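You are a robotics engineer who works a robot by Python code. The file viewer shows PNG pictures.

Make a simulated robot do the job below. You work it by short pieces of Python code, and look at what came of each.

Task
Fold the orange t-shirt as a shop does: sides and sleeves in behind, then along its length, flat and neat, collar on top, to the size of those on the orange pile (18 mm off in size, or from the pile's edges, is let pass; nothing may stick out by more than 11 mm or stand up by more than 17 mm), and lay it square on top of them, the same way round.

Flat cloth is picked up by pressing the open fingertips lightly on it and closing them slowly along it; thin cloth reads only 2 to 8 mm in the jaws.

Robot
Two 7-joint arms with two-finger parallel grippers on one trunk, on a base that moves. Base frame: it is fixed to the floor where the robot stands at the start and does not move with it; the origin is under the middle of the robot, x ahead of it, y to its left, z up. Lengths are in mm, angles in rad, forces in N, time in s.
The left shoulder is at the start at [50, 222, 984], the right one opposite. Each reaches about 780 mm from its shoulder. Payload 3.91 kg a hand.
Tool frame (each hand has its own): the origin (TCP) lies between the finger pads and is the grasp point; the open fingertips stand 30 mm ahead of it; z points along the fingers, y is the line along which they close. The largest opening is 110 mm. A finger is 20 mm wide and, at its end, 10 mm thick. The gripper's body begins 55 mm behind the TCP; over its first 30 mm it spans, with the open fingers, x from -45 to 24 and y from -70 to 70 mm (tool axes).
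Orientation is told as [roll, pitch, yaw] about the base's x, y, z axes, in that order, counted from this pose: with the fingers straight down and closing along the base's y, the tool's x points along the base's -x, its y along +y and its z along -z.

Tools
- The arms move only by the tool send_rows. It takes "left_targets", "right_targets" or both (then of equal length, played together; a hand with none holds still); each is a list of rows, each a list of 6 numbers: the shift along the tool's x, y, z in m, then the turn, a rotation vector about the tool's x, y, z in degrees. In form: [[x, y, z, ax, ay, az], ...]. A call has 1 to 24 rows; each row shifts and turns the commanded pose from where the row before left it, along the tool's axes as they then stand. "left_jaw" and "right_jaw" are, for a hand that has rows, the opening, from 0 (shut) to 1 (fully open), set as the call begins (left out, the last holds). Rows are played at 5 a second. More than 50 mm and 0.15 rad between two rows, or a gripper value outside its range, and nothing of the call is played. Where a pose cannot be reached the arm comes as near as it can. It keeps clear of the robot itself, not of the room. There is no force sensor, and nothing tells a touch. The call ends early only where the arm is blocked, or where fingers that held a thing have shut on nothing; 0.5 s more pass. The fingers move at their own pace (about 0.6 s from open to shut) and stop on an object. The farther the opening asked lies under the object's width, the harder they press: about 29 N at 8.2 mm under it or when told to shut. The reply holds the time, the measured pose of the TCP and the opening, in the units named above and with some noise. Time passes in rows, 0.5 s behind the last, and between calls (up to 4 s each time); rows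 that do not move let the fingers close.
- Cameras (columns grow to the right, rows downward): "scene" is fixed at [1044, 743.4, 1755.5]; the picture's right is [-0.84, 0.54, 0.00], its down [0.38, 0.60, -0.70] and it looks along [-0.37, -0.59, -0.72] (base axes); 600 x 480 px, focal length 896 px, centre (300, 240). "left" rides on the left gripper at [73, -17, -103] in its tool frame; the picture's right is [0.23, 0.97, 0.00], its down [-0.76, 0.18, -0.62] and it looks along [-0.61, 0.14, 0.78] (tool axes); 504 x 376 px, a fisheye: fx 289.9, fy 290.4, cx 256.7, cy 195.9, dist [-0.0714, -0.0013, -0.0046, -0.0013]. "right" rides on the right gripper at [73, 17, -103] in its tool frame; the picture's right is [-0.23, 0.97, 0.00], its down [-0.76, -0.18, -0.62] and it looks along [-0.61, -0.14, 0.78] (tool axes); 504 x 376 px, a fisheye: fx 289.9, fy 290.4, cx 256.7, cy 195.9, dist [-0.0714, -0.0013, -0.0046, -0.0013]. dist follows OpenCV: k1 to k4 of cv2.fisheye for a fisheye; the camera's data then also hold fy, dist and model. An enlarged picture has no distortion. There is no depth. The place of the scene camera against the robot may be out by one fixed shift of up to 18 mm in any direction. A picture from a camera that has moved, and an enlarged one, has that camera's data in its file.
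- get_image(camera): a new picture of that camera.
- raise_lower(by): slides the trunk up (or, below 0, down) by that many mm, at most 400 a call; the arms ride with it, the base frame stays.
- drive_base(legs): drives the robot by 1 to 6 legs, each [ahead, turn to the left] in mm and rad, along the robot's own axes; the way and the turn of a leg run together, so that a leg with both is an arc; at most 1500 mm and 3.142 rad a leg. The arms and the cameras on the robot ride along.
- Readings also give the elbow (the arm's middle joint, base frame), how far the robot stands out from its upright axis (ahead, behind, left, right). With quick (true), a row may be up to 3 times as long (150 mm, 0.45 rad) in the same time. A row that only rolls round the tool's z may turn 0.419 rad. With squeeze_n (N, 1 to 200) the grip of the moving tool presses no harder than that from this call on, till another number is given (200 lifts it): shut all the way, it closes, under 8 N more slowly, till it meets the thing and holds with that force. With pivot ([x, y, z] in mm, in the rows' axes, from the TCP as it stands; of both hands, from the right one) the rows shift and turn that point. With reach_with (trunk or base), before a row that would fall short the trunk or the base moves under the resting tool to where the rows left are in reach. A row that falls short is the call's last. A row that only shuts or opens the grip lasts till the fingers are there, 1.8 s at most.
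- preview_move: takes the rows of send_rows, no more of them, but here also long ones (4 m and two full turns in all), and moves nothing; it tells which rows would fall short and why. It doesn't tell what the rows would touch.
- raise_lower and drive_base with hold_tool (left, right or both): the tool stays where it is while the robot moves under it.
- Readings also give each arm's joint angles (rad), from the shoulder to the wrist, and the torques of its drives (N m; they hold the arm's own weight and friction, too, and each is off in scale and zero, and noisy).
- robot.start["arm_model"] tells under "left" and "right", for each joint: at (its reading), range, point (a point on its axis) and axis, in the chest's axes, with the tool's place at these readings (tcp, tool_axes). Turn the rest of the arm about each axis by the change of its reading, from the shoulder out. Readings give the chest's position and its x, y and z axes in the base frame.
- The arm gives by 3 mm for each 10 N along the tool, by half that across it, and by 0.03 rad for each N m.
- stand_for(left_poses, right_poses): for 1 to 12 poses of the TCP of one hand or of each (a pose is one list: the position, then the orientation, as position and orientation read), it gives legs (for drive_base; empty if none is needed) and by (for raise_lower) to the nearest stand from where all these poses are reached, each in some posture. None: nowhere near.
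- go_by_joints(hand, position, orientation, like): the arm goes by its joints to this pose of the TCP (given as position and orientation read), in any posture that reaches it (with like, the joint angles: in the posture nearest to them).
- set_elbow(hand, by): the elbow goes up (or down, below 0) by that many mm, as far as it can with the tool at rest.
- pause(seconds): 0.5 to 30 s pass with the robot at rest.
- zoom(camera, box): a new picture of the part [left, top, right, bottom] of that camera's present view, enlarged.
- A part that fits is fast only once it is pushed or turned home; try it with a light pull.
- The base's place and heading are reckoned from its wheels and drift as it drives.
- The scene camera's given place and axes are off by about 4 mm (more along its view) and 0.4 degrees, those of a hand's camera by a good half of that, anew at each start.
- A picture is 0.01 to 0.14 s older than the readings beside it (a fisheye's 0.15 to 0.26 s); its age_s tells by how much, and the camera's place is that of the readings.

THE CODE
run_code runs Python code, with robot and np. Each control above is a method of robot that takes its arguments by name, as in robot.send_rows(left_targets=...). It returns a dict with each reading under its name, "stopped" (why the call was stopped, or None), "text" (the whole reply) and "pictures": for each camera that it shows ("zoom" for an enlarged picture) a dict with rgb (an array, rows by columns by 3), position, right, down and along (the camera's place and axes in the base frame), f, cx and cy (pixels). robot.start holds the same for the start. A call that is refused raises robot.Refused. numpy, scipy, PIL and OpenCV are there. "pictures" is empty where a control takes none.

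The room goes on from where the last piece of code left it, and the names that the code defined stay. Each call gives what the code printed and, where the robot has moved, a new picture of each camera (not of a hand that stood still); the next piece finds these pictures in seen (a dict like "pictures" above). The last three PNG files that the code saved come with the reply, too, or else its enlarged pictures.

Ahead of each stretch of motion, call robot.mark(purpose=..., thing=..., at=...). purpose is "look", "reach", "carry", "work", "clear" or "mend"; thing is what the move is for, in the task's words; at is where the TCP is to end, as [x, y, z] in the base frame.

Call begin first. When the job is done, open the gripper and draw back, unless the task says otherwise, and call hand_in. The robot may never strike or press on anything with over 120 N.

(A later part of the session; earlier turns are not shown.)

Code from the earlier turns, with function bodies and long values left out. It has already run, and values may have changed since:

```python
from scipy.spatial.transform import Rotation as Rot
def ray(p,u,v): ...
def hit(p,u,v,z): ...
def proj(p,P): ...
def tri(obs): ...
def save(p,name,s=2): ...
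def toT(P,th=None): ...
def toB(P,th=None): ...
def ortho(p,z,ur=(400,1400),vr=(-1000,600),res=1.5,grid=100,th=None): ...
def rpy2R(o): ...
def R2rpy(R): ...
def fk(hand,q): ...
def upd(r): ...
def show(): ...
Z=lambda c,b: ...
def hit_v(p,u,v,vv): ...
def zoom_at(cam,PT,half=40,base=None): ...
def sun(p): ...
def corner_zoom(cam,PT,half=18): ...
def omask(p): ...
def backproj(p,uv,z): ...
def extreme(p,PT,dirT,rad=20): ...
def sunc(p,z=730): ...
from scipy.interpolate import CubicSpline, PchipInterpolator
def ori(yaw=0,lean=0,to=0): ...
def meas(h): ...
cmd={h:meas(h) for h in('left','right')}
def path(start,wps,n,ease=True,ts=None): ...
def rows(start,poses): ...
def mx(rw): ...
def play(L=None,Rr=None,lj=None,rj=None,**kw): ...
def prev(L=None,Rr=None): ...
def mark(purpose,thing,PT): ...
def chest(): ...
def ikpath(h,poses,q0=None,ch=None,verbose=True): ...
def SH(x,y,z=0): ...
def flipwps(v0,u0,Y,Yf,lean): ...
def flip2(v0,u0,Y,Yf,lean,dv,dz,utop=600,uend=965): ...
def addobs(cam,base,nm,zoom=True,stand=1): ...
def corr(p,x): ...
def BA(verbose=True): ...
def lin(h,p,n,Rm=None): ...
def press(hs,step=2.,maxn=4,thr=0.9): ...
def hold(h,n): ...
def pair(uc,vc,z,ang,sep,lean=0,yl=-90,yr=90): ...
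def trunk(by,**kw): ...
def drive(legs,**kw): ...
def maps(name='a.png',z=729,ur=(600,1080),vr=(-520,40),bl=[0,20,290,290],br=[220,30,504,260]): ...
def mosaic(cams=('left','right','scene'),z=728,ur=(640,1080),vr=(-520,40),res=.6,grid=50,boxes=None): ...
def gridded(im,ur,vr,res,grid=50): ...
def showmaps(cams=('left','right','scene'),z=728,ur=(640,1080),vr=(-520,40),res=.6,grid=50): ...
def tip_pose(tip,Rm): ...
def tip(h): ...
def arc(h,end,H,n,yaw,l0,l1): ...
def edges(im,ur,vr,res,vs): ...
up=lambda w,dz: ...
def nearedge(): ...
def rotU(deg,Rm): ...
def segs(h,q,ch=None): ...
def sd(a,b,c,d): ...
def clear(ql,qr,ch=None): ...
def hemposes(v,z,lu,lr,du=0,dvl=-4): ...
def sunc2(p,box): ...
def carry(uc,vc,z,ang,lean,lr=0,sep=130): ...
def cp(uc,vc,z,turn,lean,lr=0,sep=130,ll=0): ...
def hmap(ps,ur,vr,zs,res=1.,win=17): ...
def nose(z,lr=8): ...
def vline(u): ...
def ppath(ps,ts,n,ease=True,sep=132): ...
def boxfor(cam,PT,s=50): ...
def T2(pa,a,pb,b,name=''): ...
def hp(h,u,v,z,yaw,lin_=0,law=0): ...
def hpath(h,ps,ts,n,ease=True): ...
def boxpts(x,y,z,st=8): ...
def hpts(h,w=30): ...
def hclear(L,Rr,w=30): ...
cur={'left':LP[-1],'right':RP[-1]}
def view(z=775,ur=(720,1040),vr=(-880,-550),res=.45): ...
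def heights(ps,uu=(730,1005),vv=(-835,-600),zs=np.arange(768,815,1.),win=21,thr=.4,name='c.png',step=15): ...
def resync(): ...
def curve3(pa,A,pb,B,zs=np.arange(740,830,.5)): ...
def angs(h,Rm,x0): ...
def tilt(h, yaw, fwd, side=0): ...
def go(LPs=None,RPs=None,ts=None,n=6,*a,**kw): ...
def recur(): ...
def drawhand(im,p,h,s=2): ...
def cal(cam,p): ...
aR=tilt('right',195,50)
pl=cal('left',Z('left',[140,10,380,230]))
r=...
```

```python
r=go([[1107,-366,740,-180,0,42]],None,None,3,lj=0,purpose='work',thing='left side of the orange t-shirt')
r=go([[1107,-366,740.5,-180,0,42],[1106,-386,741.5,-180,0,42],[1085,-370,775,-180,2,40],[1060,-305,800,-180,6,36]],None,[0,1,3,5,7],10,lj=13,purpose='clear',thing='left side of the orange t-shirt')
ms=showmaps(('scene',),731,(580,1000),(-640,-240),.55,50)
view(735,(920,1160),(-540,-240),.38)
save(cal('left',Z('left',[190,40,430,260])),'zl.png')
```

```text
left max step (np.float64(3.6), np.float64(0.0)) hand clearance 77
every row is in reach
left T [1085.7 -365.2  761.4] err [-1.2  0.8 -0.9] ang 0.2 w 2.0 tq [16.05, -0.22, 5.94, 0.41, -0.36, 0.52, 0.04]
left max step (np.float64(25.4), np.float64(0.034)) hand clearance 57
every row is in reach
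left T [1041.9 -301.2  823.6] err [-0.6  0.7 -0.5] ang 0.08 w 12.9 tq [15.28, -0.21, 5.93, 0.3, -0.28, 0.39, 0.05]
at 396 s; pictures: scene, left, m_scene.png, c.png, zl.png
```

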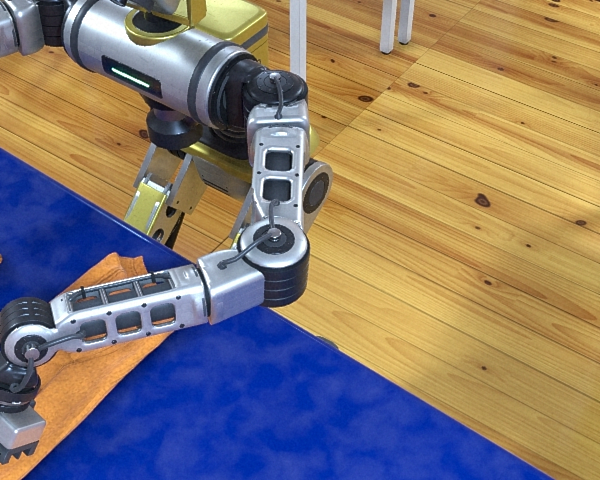

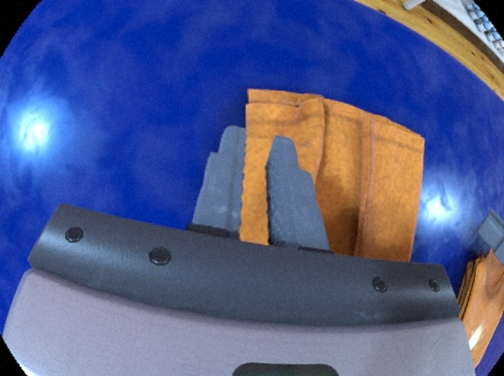

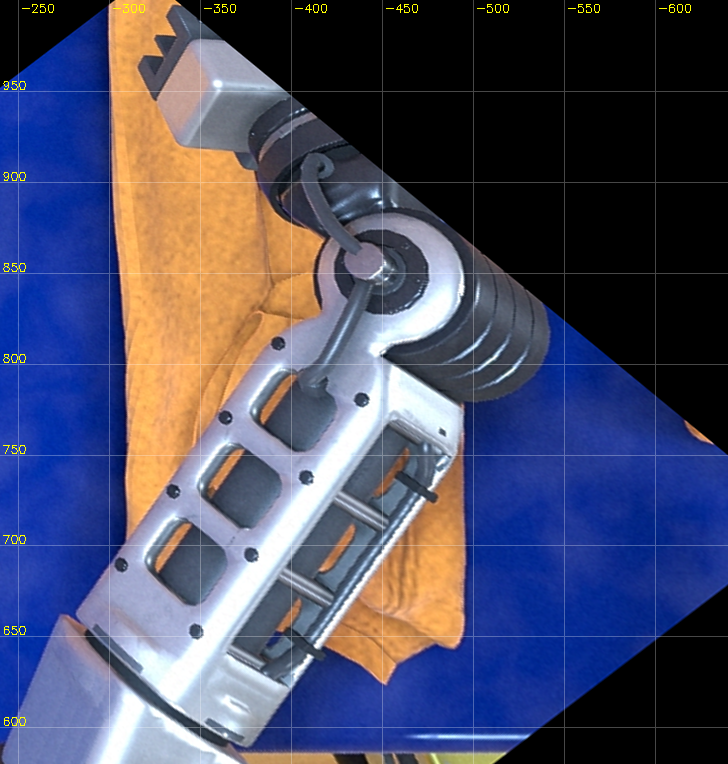

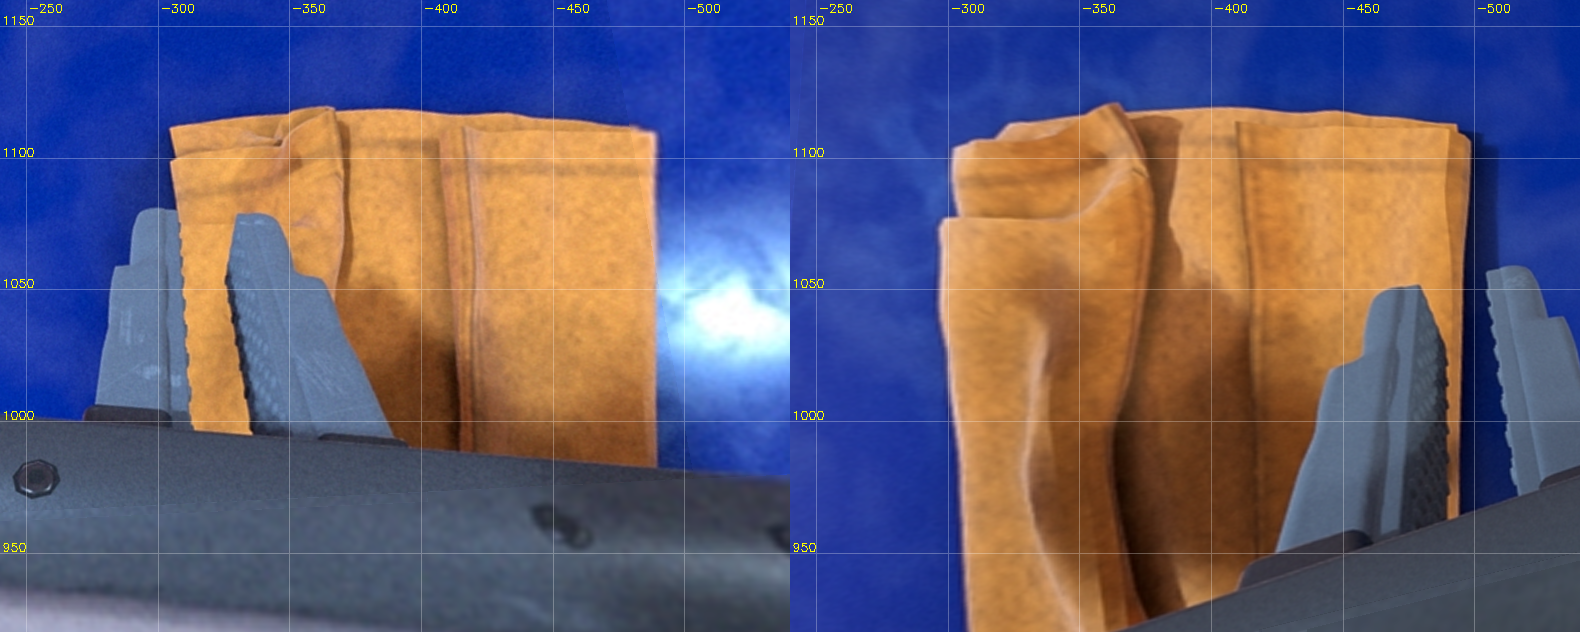

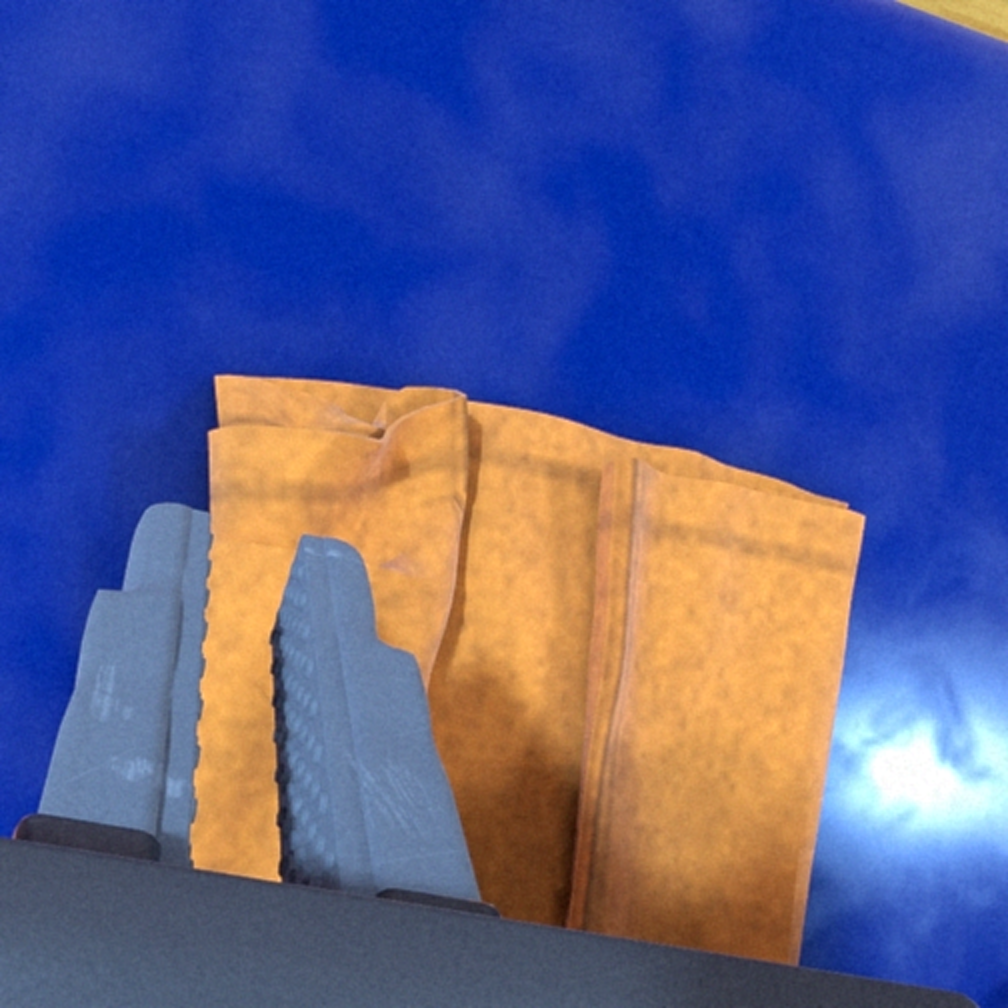

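```python
r=go(None,[[950,-510,825,180,20,22],[830,-480,830,180,14,8]],None,8,rj=13,purpose='reach',thing='right sleeve of the orange t-shirt')
pA=cal('right',Z('right',[30,20,400,290]));save(pA,'zr.png')
ms=showmaps(('right',),735,(600,960),(-560,-260),.4,50)
```

```text
right max step (np.float64(35.4), np.float64(0.085)) hand clearance 113
every row is in reach
right T [ 824.8 -487.3  859.1] err [-1.2 -0.1  0.3] ang 0.28 w 13.2 tq [11.15, 1.65, 8.57, -1.85, -0.04, 0.23, -0.07]
at 398 s; pictures: scene, right, zr.png, m_right.png
```

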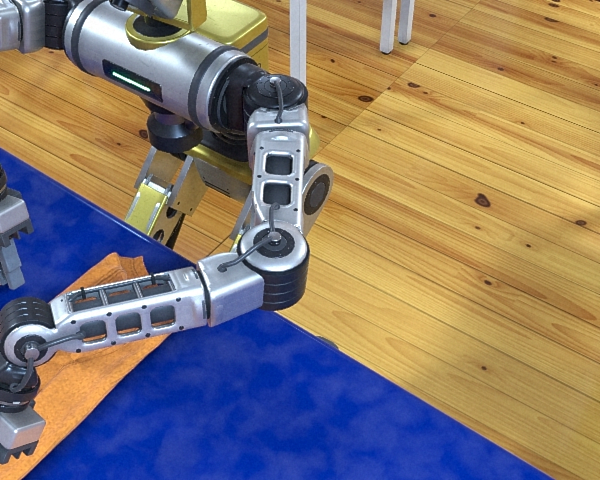

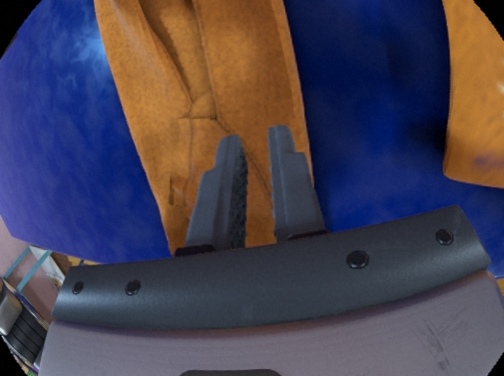

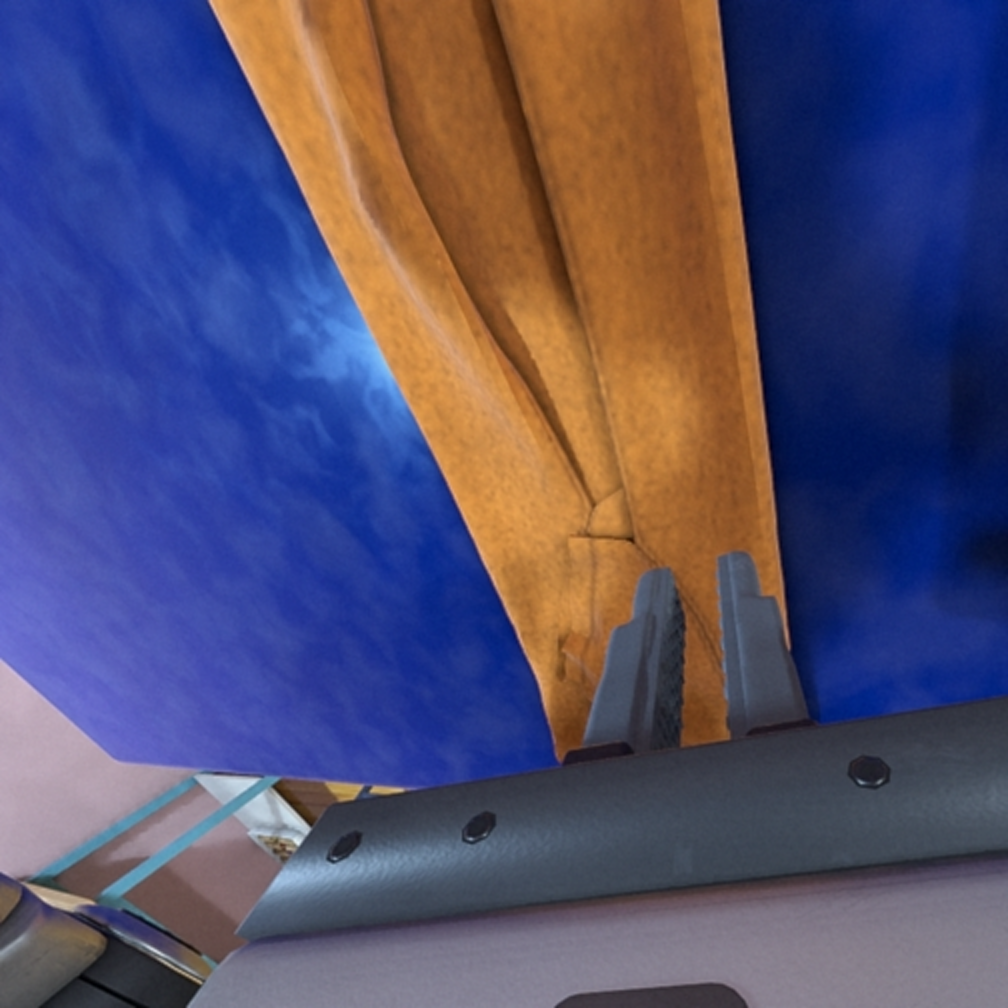

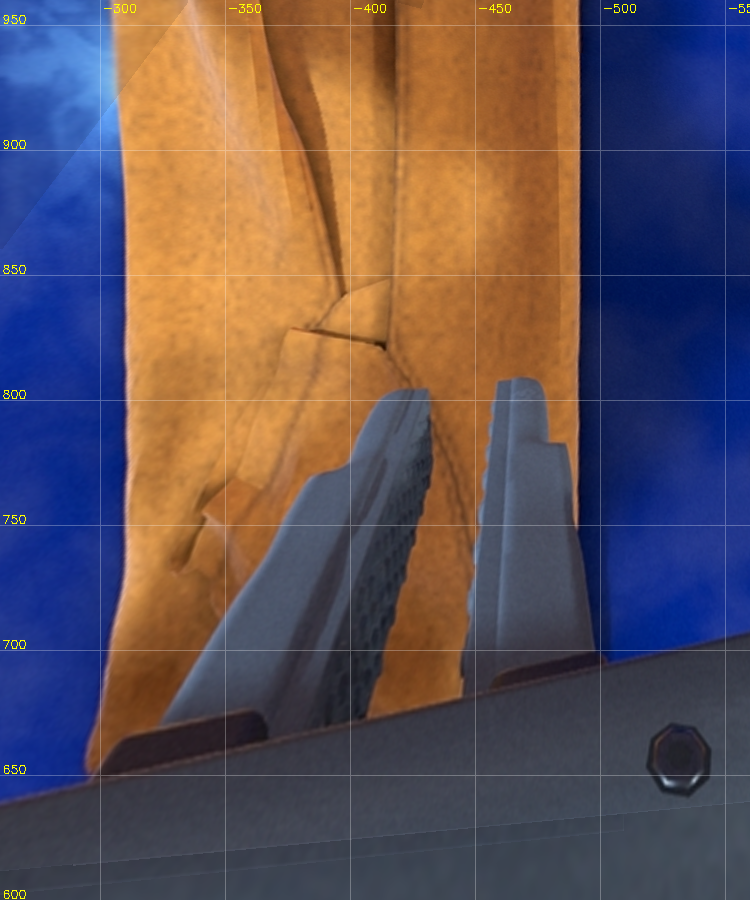

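```python
pA=cal('right',Z('right',[130,140,260,270]))
r=go(None,[[690,-400,810,180,14,0]],None,7,rj=13,purpose='reach',thing='right sleeve of the orange t-shirt')
pB=cal('right',Z('right',[100,0,380,250]));save(pB,'zr.png')
ms=showmaps(('right','scene'),738,(600,860),(-540,-280),.33,50)
```

```text
right max step (np.float64(30.3), np.float64(0.027)) hand clearance 108
every row is in reach
right T [ 689.1 -406.9  839.4] err [-0.9  0.4  0.3] ang 0.41 w 13.2 tq [9.2, 1.98, 8.72, -1.72, -0.12, 0.23, -0.07]
at 399 s; pictures: scene, right, zr.png, m_right.png, m_scene.png
```

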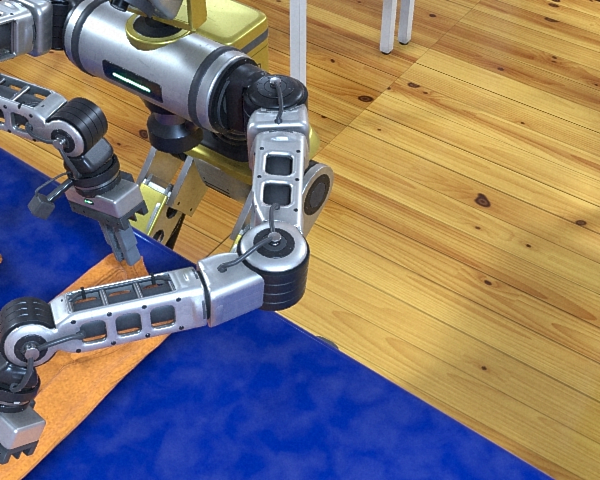

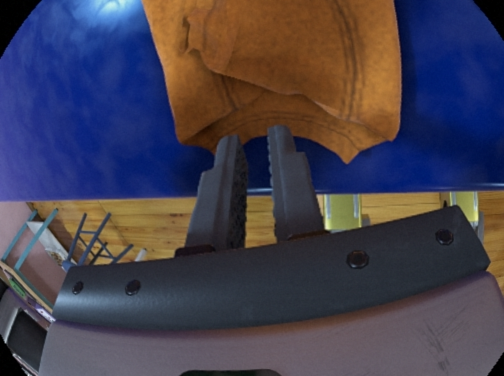

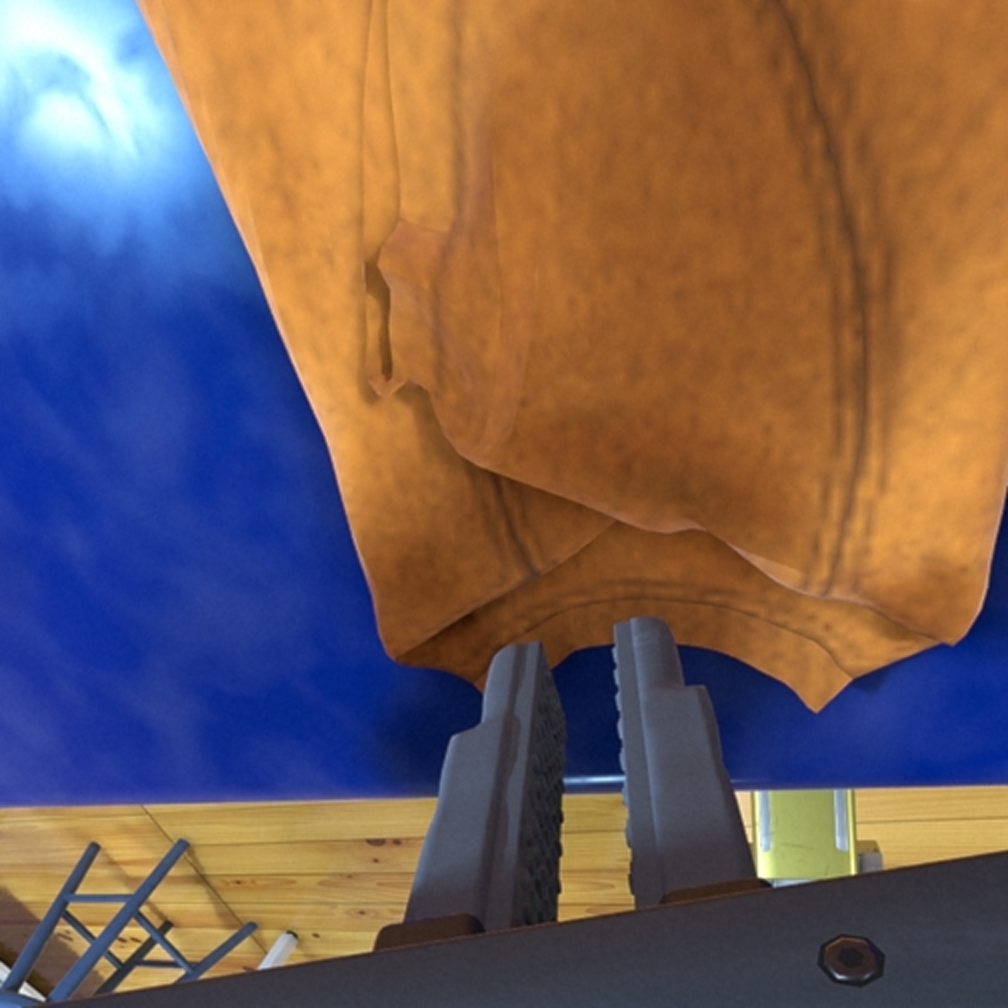

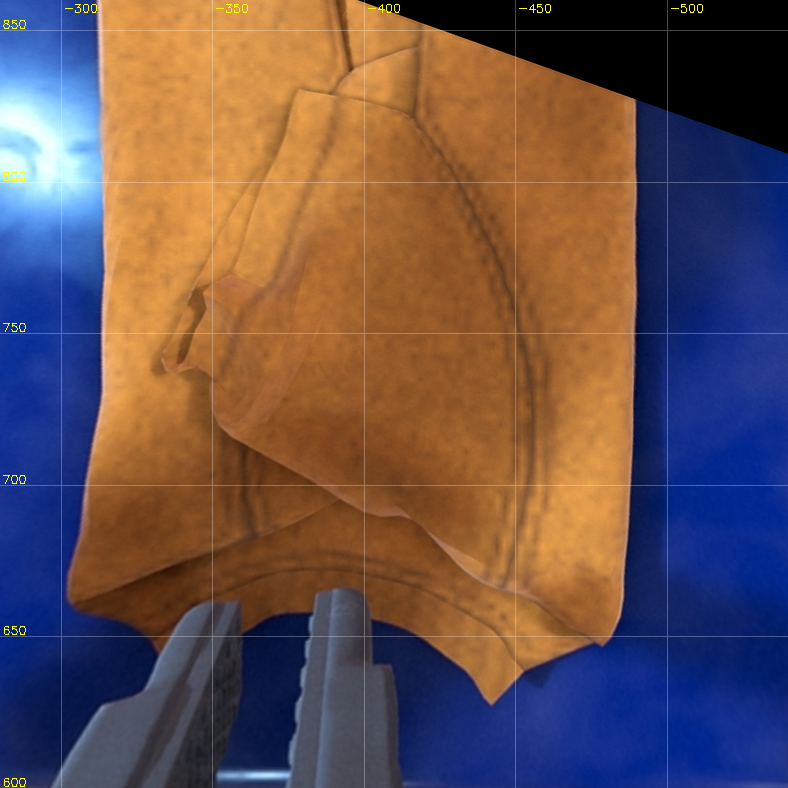

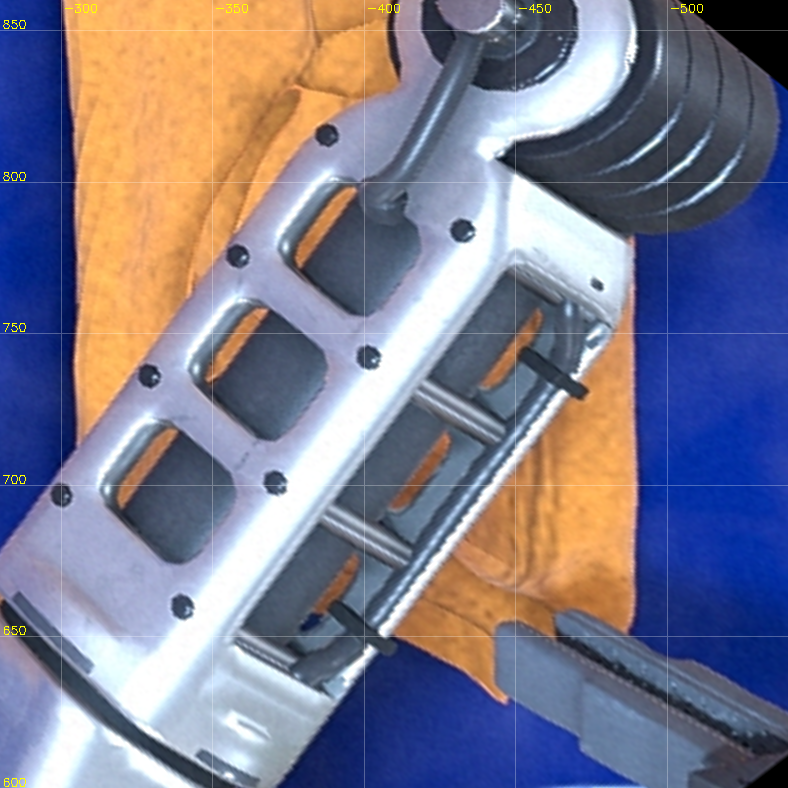

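```python
hm,cs=hmap([pA,pB],(690,830),(-420,-300),np.arange(726,760,1.),1.,15)
print('   ',list(range(-310,-420,-10)))
for u in range(820,695,-10):
    i=830-u;print(u,' '.join('%5d'%(int(hm[i,-300-v]) if cs[i,-300-v]>.45 else 0) for v in range(-310,-420,-10)))
save(np.hstack([ortho(p,738,(690,830),(-420,-300),.25,0) for p in (pA,pB)]),'c.png',1)
```

```text
[-310, -320, -330, -340, -350, -360, -370, -380, -390, -400, -410]
820   736   734   731   729   726   726   726   733     0     0     0
810   736   734   731   727   726     0     0     0     0     0     0
800   738   740   734   726   726     0     0     0     0     0     0
790   740   740   737   733   733   735   737     0     0     0     0
780   739   740   746   733   734   735   738   740   740   741     0
770   741   741   747   736   736   738   738   741     0     0     0
760   741   741   747   742   747   738   742     0     0     0     0
750   739   739   747   743   746   746   754     0     0     0     0
740   739   740   748   741     0   754     0     0     0     0     0
730   745   743   748   759     0     0     0     0     0     0     0
720   748   747   751   730     0     0     0     0     0     0     0
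710   747   747   753     0     0     0     0     0     0     0     0
700   747   748   741     0     0     0     0     0     0     0     0
at 399 s; pictures: c.png
```

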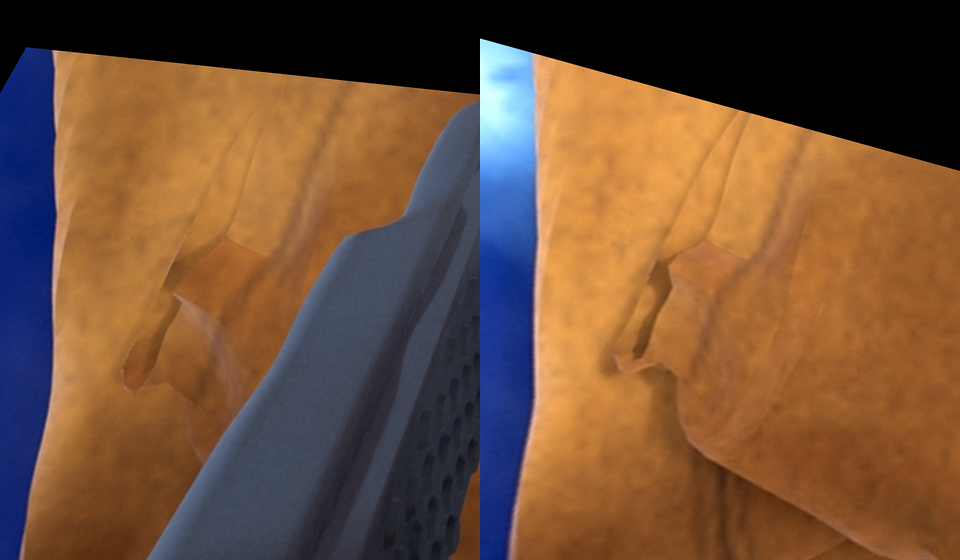

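```python
r=go(None,[[738,-362,762,180,10,0],[746,-357,733.5,180,8,0]],[0,2,3],6,rj=6,purpose='work',thing='right sleeve of the orange t-shirt')
r=go(None,[[746,-362,765,180,10,0],[900,-450,810,180,10,22],[1062,-492,790,180,5,40]],[0,1,3,5],13,rj=34,purpose='reach',thing='hem of the orange t-shirt')
view(735,(960,1160),(-540,-260),.35)
```

```text
right max step (np.float64(24.7), np.float64(0.023)) hand clearance 70
every row is in reach
right T [ 745.1 -360.8  763. ] err [-0.9  0.4 -0.2] ang 0.15 w 5.9 tq [9.98, 2.03, 7.89, -1.07, -0.27, 0.21, -0.06]
right max step (np.float64(48.2), np.float64(0.11)) hand clearance 57
every row is in reach
right T [1041.6 -495.   813.1] err [-1.2 -0.3  0.2] ang 0.15 w 34.0 tq [14.46, 1.41, 6.43, -2.07, -0.88, 0.35, 0.03]
at 404 s; pictures: scene, right, c.png
```

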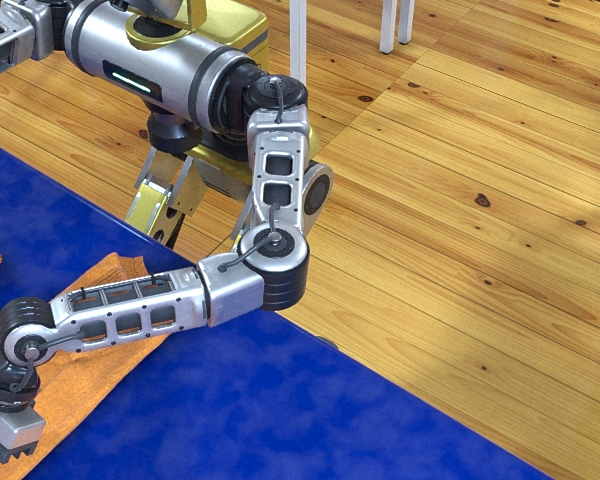

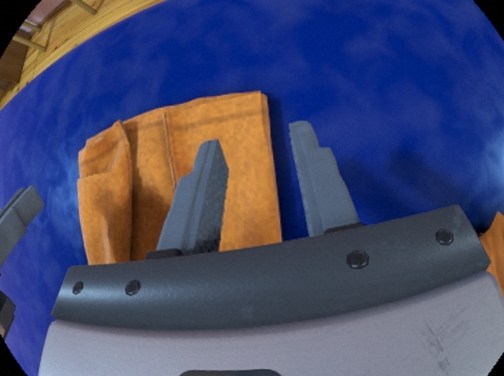

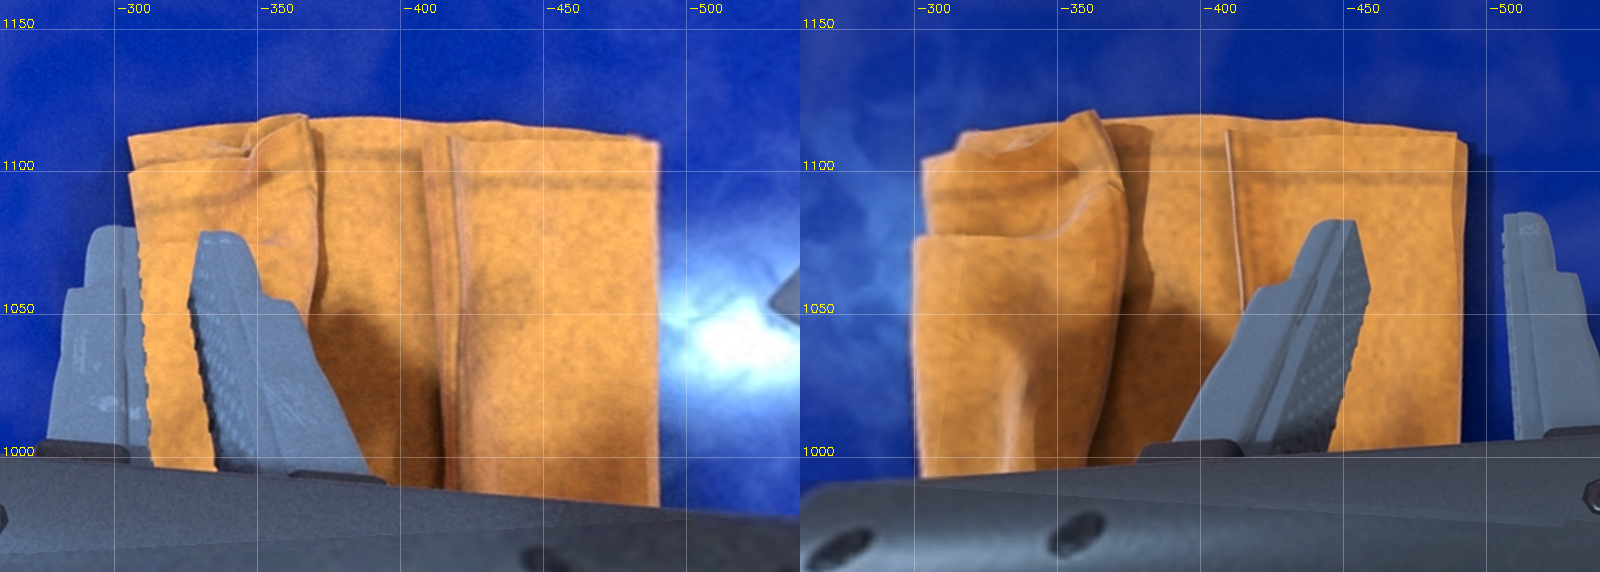

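```python
def fp(h,u,v,z,yaw,lam,w):
    # tilt w about the hand's own closing line (as law at yaw 0), then yaw, then lean lam about u
    Rm=Rot.from_euler('z',yaw,degrees=True).as_matrix()@hp(h,0,0,0,0,0,w)[1]
    return tip_pose([u,v,z],rotU(-lam if h=='left' else lam,Rm))
def fpath(h,ps,ts,n,ease=True):
    f=PchipInterpolator(np.array(ts,float)/ts[-1],np.array(ps,float));s=np.arange(1,n+1)/n
    if ease:s=0.5*s+0.5*(1-np.cos(np.pi*s))/2
    return [fp(h,*x) for x in f(np.clip(s,0,1))]
def lowest(h,P,w=30):
    a=hpts(h,w);a=a[a[:,2]<-54];return [int((a@R.T+p)[:,2].min()) for p,R in P]
W=[(1090,734,0,5,40),(1052,775,18,14,40),(1000,826,52,34,38),(942,880,80,50,35),(888,908,90,56,33),(828,884,100,55,30),(768,830,125,47,28),(715,780,160,37,26),(680,747,178,30,25)]
FL=[[u,-310,z,-p,l,w] for u,z,p,l,w in W];FR=[[u,-488,z,p,l,w] for u,z,p,l,w in W]
tsF=[0,1,2.1,3.1,4,4.9,5.9,7,8]
rollL=[hp('left',1060,-305,800,y,6,36) for y in np.linspace(-180,0,10)[1:]]+[fp('left',*FL[0])]
rollR=[hp('right',1062,-492,790,y,5,40) for y in np.linspace(180,0,10)[1:]]+[fp('right',*FR[0])]
L=fpath('left',FL,tsF,32,False);Rr=fpath('right',FR,tsF,32,False)
ol=ikpath('left',rollL+L,verbose=False);orr=ikpath('right',rollR+Rr,verbose=False)
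for i in range(9,42,2): print(np.round(ol[i][0],2),round(ol[i][1]),np.round(orr[i][0],2),round(orr[i][1]),clear(ol[i][0],orr[i][0]))
print(hclear(L,Rr),lowest('left',[fp('left',*FL[0])]+L),lowest('right',Rr))
print(mx(rows(fp('left',*FL[0]),L)))
```

```text
[ 1.27  0.57 -1.2   1.17  0.95 -1.02  0.62] 0 [ 1.45 -0.12 -1.52  0.7   0.91 -1.03  1.04] 0 [421, 206, 182]
[ 1.25  0.67 -1.15  1.27  1.11 -0.99  0.46] 0 [ 1.46  0.05 -1.49  0.99  0.93 -1.01  1.02] 0 [444, 260, 189]
[ 1.21  0.77 -1.05  1.32  1.35 -0.96  0.18] 0 [ 1.44  0.21 -1.44  1.21  1.   -0.91  0.91] 0 [444, 318, 200]
[ 1.12  0.81 -0.88  1.28  1.7  -1.   -0.25] 0 [ 1.38  0.37 -1.36  1.35  1.21 -0.73  0.6 ] 0 [444, 362, 214]
[ 1.04  0.78 -0.7   1.15  2.   -1.18 -0.69] 0 [ 1.24  0.45 -1.18  1.39  1.58 -0.64  0.01] 0 [444, 397, 226]
[ 1.01  0.74 -0.59  1.03  2.18 -1.39 -0.98] 0 [ 1.08  0.44 -0.95  1.38  1.88 -0.75 -0.53] 0 [444, 417, 234]
[ 1.    0.71 -0.51  0.98  2.29 -1.56 -1.17] 0 [ 1.    0.41 -0.8   1.39  2.04 -0.88 -0.86] 0 [444, 424, 237]
[ 0.95  0.74 -0.45  1.08  2.37 -1.6  -1.21] 0 [ 0.96  0.42 -0.75  1.47  2.09 -0.91 -0.95] 0 [444, 425, 237]
[ 0.87  0.79 -0.4   1.2   2.43 -1.6  -1.23] 0 [ 0.92  0.45 -0.72  1.58  2.1  -0.91 -0.98] 0 [444, 426, 237]
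[ 0.77  0.85 -0.36  1.33  2.45 -1.61 -1.29] 0 [ 0.88  0.49 -0.74  1.69  2.07 -0.92 -1.01] 0 [444, 426, 237]
[ 0.67  0.9  -0.32  1.44  2.45 -1.64 -1.4 ] 0 [ 0.84  0.53 -0.75  1.78  2.05 -0.94 -1.08] 0 [433, 425, 237]
[ 0.62  0.93 -0.32  1.51  2.4  -1.72 -1.59] 0 [ 0.84  0.54 -0.79  1.83  2.01 -1.04 -1.22] 0 [414, 420, 235]
[ 0.65  1.02 -0.44  1.58  2.38 -1.75 -1.84] 0 [ 0.87  0.53 -0.84  1.85  1.95 -1.15 -1.37] 0 [399, 410, 231]
[ 0.75  1.1  -0.62  1.67  2.32 -1.76 -2.11] 0 [ 0.94  0.5  -0.92  1.86  1.89 -1.28 -1.54] 0 [385, 392, 225]
[ 0.84  1.16 -0.77  1.78  2.23 -1.74 -2.31] 0 [ 1.    0.46 -0.99  1.88  1.82 -1.38 -1.66] 0 [373, 371, 217]
[ 0.88  1.19 -0.85  1.89  2.14 -1.72 -2.42] 0 [ 1.03  0.42 -1.06  1.9   1.76 -1.45 -1.72] 0 [365, 354, 211]
[ 0.88  1.21 -0.88  1.99  2.06 -1.71 -2.47] 0 [ 1.06  0.38 -1.12  1.93  1.71 -1.49 -1.76] 0 [358, 338, 205]
[ 59  74  89 106 126 130 136 142 149 156 163 168 172 174 176 178 176 174 172 169 166 161 155 150 145 141 137 134 131 128 126 124] [760, 768, 776, 783, 788, 791, 791, 788, 786, 785, 786, 789, 793, 799, 805, 811, 815, 812, 807, 799, 792, 783, 776, 770, 767, 768, 771, 774, 777, 777, 774, 771, 768] [768, 776, 783, 788, 791, 791, 788, 786, 785, 786, 789, 793, 799, 805, 811, 815, 812, 807, 799, 792, 783, 776, 770, 767, 768, 771, 774, 777, 777, 774, 771, 768]
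(np.float64(18.9), np.float64(0.168))
at 404 s; pictures: none, as the robot has not moved
```

```python
def pileclear(h,P,w=30,top=765):
    a=hpts(h,w);o=[]
    for p,R in P:
        q=a@R.T+p;d=np.maximum(np.maximum(np.array([735,-825,700])-q,q-np.array([995,-605,top])),0);o.append(int(np.linalg.norm(d,axis=1).min()))
    return o
W=[(1090,734,0,5,40),(1052,775,18,14,40),(1000,826,52,32,37),(942,880,80,46,33),(888,910,90,52,30),(828,888,100,50,27),(768,836,128,39,24),(715,785,162,30,23),(680,747,178,26,22)]
FL=[[u,-310,z,-p,l,w] for u,z,p,l,w in W];FR=[[u,-487,z,p,l,w] for u,z,p,l,w in W]
Rr=fpath('right',FR,tsF,32,False);print(pileclear('right',Rr))
def playf(L,Rr,lj=None,rj=None,purpose='work',thing='orange t-shirt',dry=False,**kw):
    n=len(L or Rr)
    for h,p in(('left',L),('right',Rr)):
        if p: print(h,'max step',mx(rows(cmd[h],p)),'lowest',min(lowest(h,p)),end=' ')
    hc=hclear(L or hold('left',n),Rr or hold('right',n),max(lj or 0,rj or 0,10));print('hand clearance',hc.min())
    rp=prev(L,Rr)
    if dry or 'every row' not in rp['text'] or hc.min()<12: return None
    mark(purpose,thing,(L or Rr)[-1][0]);r=play(L,Rr,lj,rj,**kw)
    return r
# turn on the way down: 180 degrees of roll in rows of under 0.42 rad (quick rows, short steps)
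def rollpath(h,p0,p1,n):
    s=np.arange(1,n+1)/n;s=0.5*s+0.5*(1-np.cos(np.pi*s))/2
    return [hp(h,*(np.array(p0)+(np.array(p1)-np.array(p0))*x)) for x in s]
L=rollpath('left',cur['left'],[1068,-308,772,0,4,40],11);Rr=rollpath('right',cur['right'],[1068,-489,772,0,4,40],11)
print(cur,lowest('left',L),lowest('right',Rr),pileclear('right',Rr))
playf(L,Rr,28,28,dry=True)
```

```text
[46, 43, 42, 42, 43, 39, 30, 27, 28, 30, 35, 41, 48, 56, 62, 66, 65, 61, 55, 50, 45, 42, 40, 39, 39, 40, 40, 39, 34, 31, 28, 26]
{'left': [1060, -305, 800, -180, 6, 36], 'right': [1062, -492, 790, 180, 5, 40]} [828, 819, 811, 807, 809, 804, 803, 802, 798, 798, 798] [813, 805, 798, 795, 799, 797, 797, 798, 795, 797, 798] [66, 72, 74, 71, 80, 63, 63, 65, 74, 72, 66]
left max step (np.float64(3.5), np.float64(0.366)) lowest 798 right max step (np.float64(2.2), np.float64(0.366)) lowest 795 hand clearance 30
every row is in reach
at 404 s; pictures: scene
```

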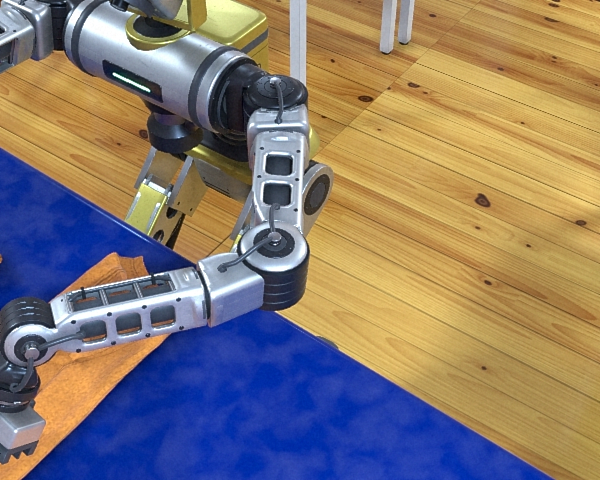

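```python
r=playf(L+[L[-1]],Rr+[Rr[-1]],28,28,purpose='reach',thing='hem of the orange t-shirt',quick=True)
if r and not r['stopped']:
    cur['left']=[1068,-308,772,0,4,40];cur['right']=[1068,-489,772,0,4,40]
view(733,(1000,1160),(-540,-260),.35)
```

```text
left max step (np.float64(3.5), np.float64(0.366)) lowest 798 right max step (np.float64(2.2), np.float64(0.366)) lowest 795 hand clearance 30
every row is in reach
left T [1047.8 -305.3  794.8] err [-1.   0.6 -0.1] ang 0.23 w 28.1 tq [15.79, 1.07, 5.84, 2.06, -0.16, 0.47, -0.07]
right T [1048.2 -491.2  795. ] err [-0.6 -0.1  0.1] ang 0.47 w 28.1 tq [14.0, -0.22, 6.52, -0.12, -0.62, 0.45, -0.06]
at 407 s; pictures: scene, right, left, c.png
```

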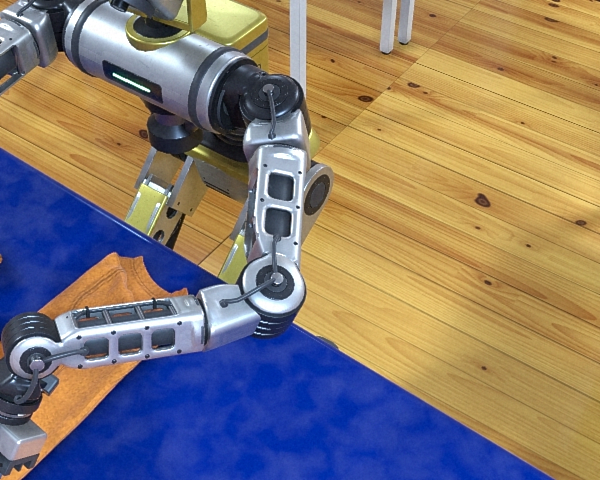

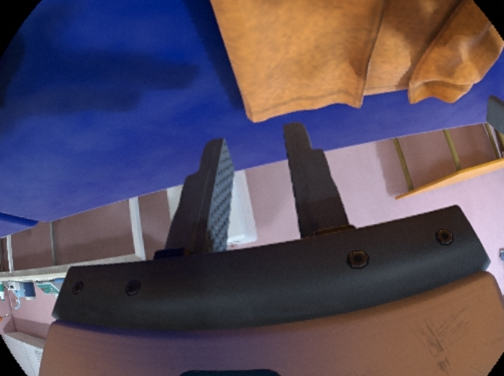

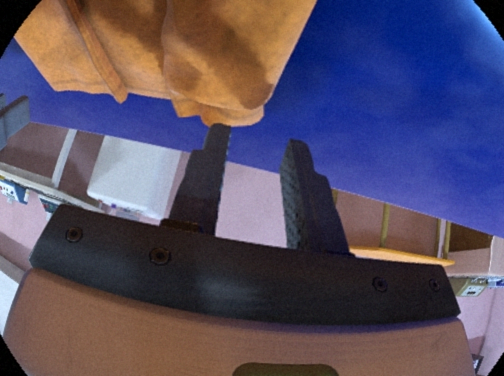

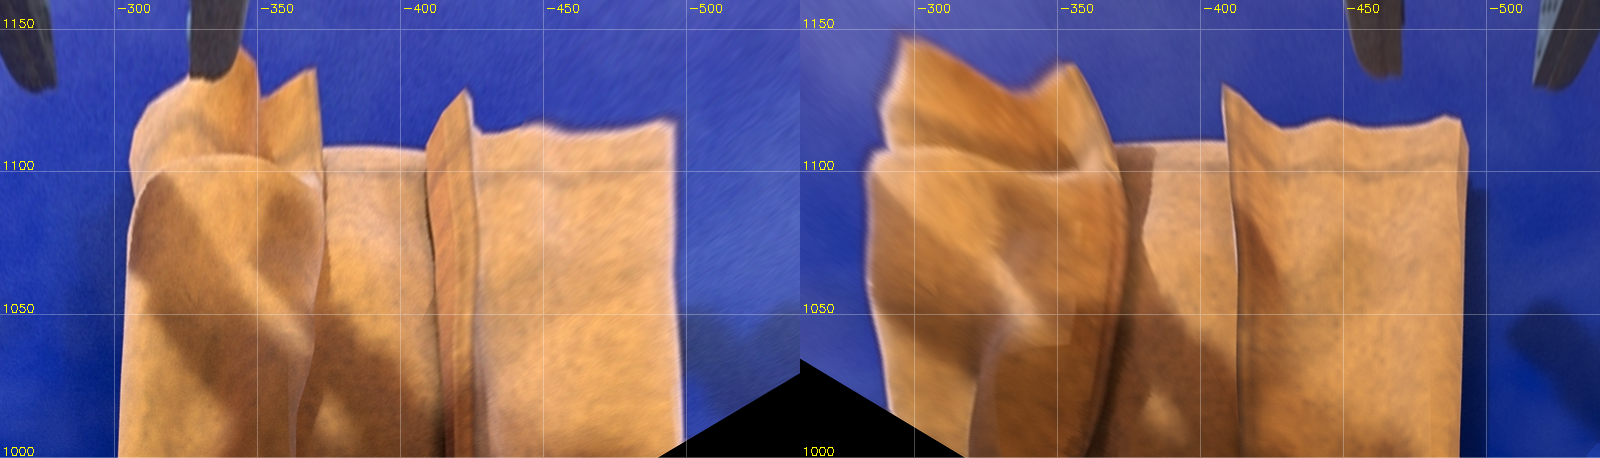

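```python
r=go([[1090,-311,734.3,0,5,40]],[[1091,-486,733.8,0,5,40]],None,5,lj=30,rj=28,purpose='reach',thing='hem of the orange t-shirt')
if r and not r['stopped']:
    r=play(hold('left',8),hold('right',8),lj=0,rj=0,squeeze_n=7)
save(cal('left',Z('left',[130,20,370,240])),'zl.png')
save(cal('right',Z('right',[130,20,370,240])),'zr.png')
```

```text
left max step (np.float64(11.6), np.float64(0.005)) right max step (np.float64(11.9), np.float64(0.005)) hand clearance 50
every row is in reach
left T [1069.7 -307.8  757.3] err [-1.1  0.6  0.1] ang 0.23 w 31.0 tq [15.61, 1.3, 5.89, 2.37, -0.11, 0.39, -0.03]
right T [1070.6 -488.9  756.9] err [-1.2 -0.3  0.2] ang 0.45 w 28.1 tq [14.38, -0.49, 5.37, 0.4, -0.59, 0.5, -0.03]
left T [1069.8 -307.8  757.4] err [-1.   0.6  0.2] ang 0.25 w 0.0 tq [15.06, 0.88, 5.61, 2.23, -0.11, 0.43, -0.01]
right T [1070.1 -489.   757. ] err [-1.7 -0.3  0.3] ang 0.24 w 2.3 tq [14.57, -0.62, 5.42, 0.02, -0.54, 0.44, 0.0]
at 415 s; pictures: scene, right, left, zl.png, zr.png
```

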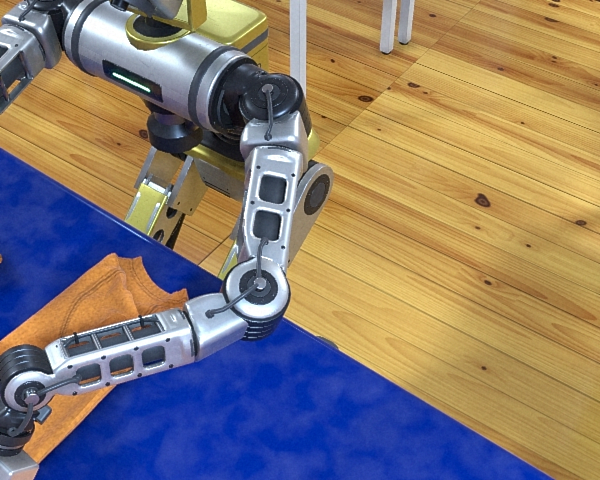

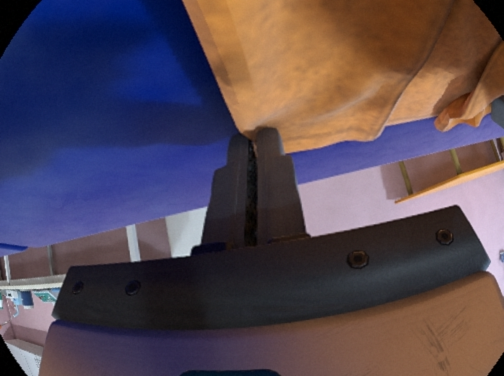

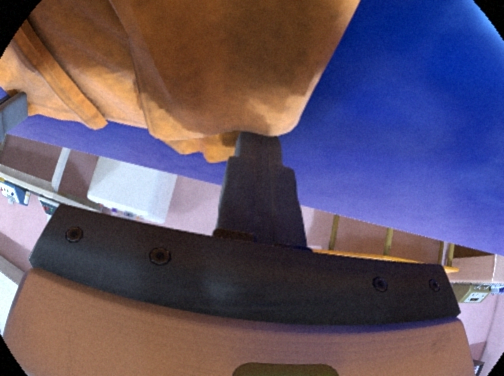

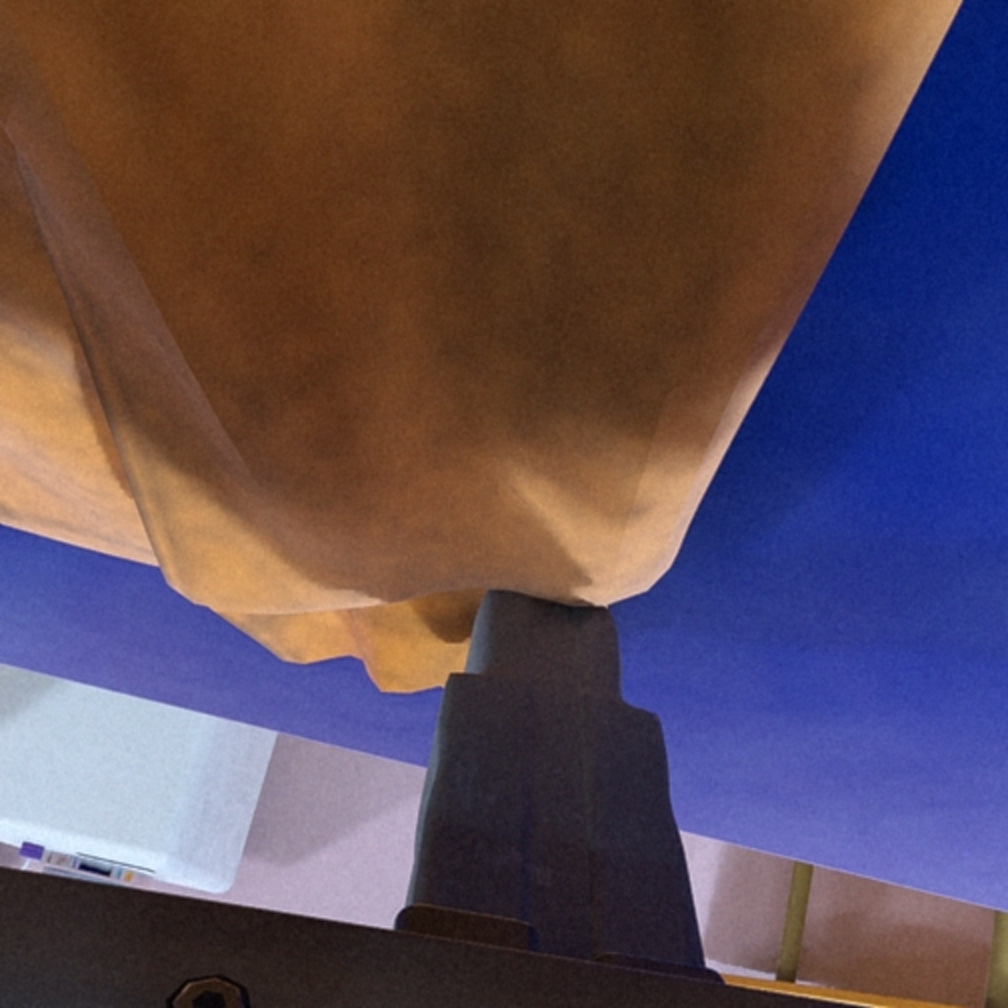

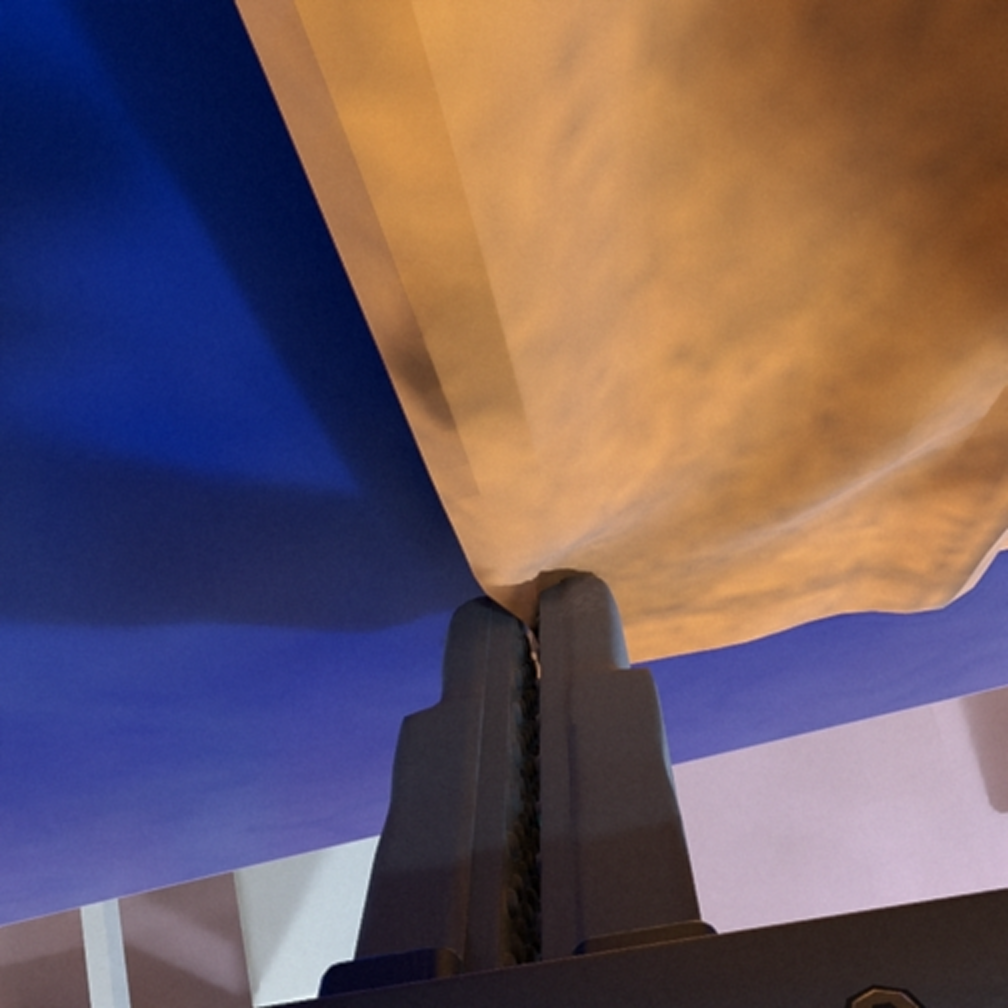

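```python
r=go([[1085,-309,748,0,5,40],[1083,-304,754,0,6,40],[1089,-304,732.3,0,6,40]],[[1089,-486,739,0,5,40],[1086,-488,746,0,6,40],[1090,-488,732,0,6,40]],[0,1.5,3,5],8,lj=38,rj=34,purpose='mend',thing='hem of the orange t-shirt')
save(cal('left',Z('left',[130,20,370,240])),'zl.png')
save(cal('right',Z('right',[130,20,370,240])),'zr.png')
```

```text
left max step (np.float64(8.7), np.float64(0.012)) right max step (np.float64(5.6), np.float64(0.012)) hand clearance 51
every row is in reach
left T [1069.  -300.1  755.9] err [-0.8  0.8  0.7] ang 0.18 w 38.0 tq [14.09, 1.28, 5.38, 1.85, -0.1, 0.45, 0.06]
right T [1069.2 -491.   755.2] err [-1.6  0.1  0.3] ang 0.34 w 34.3 tq [14.44, -0.12, 5.69, 0.1, -0.54, 0.42, -0.03]
at 417 s; pictures: scene, right, left, zl.png, zr.png
```

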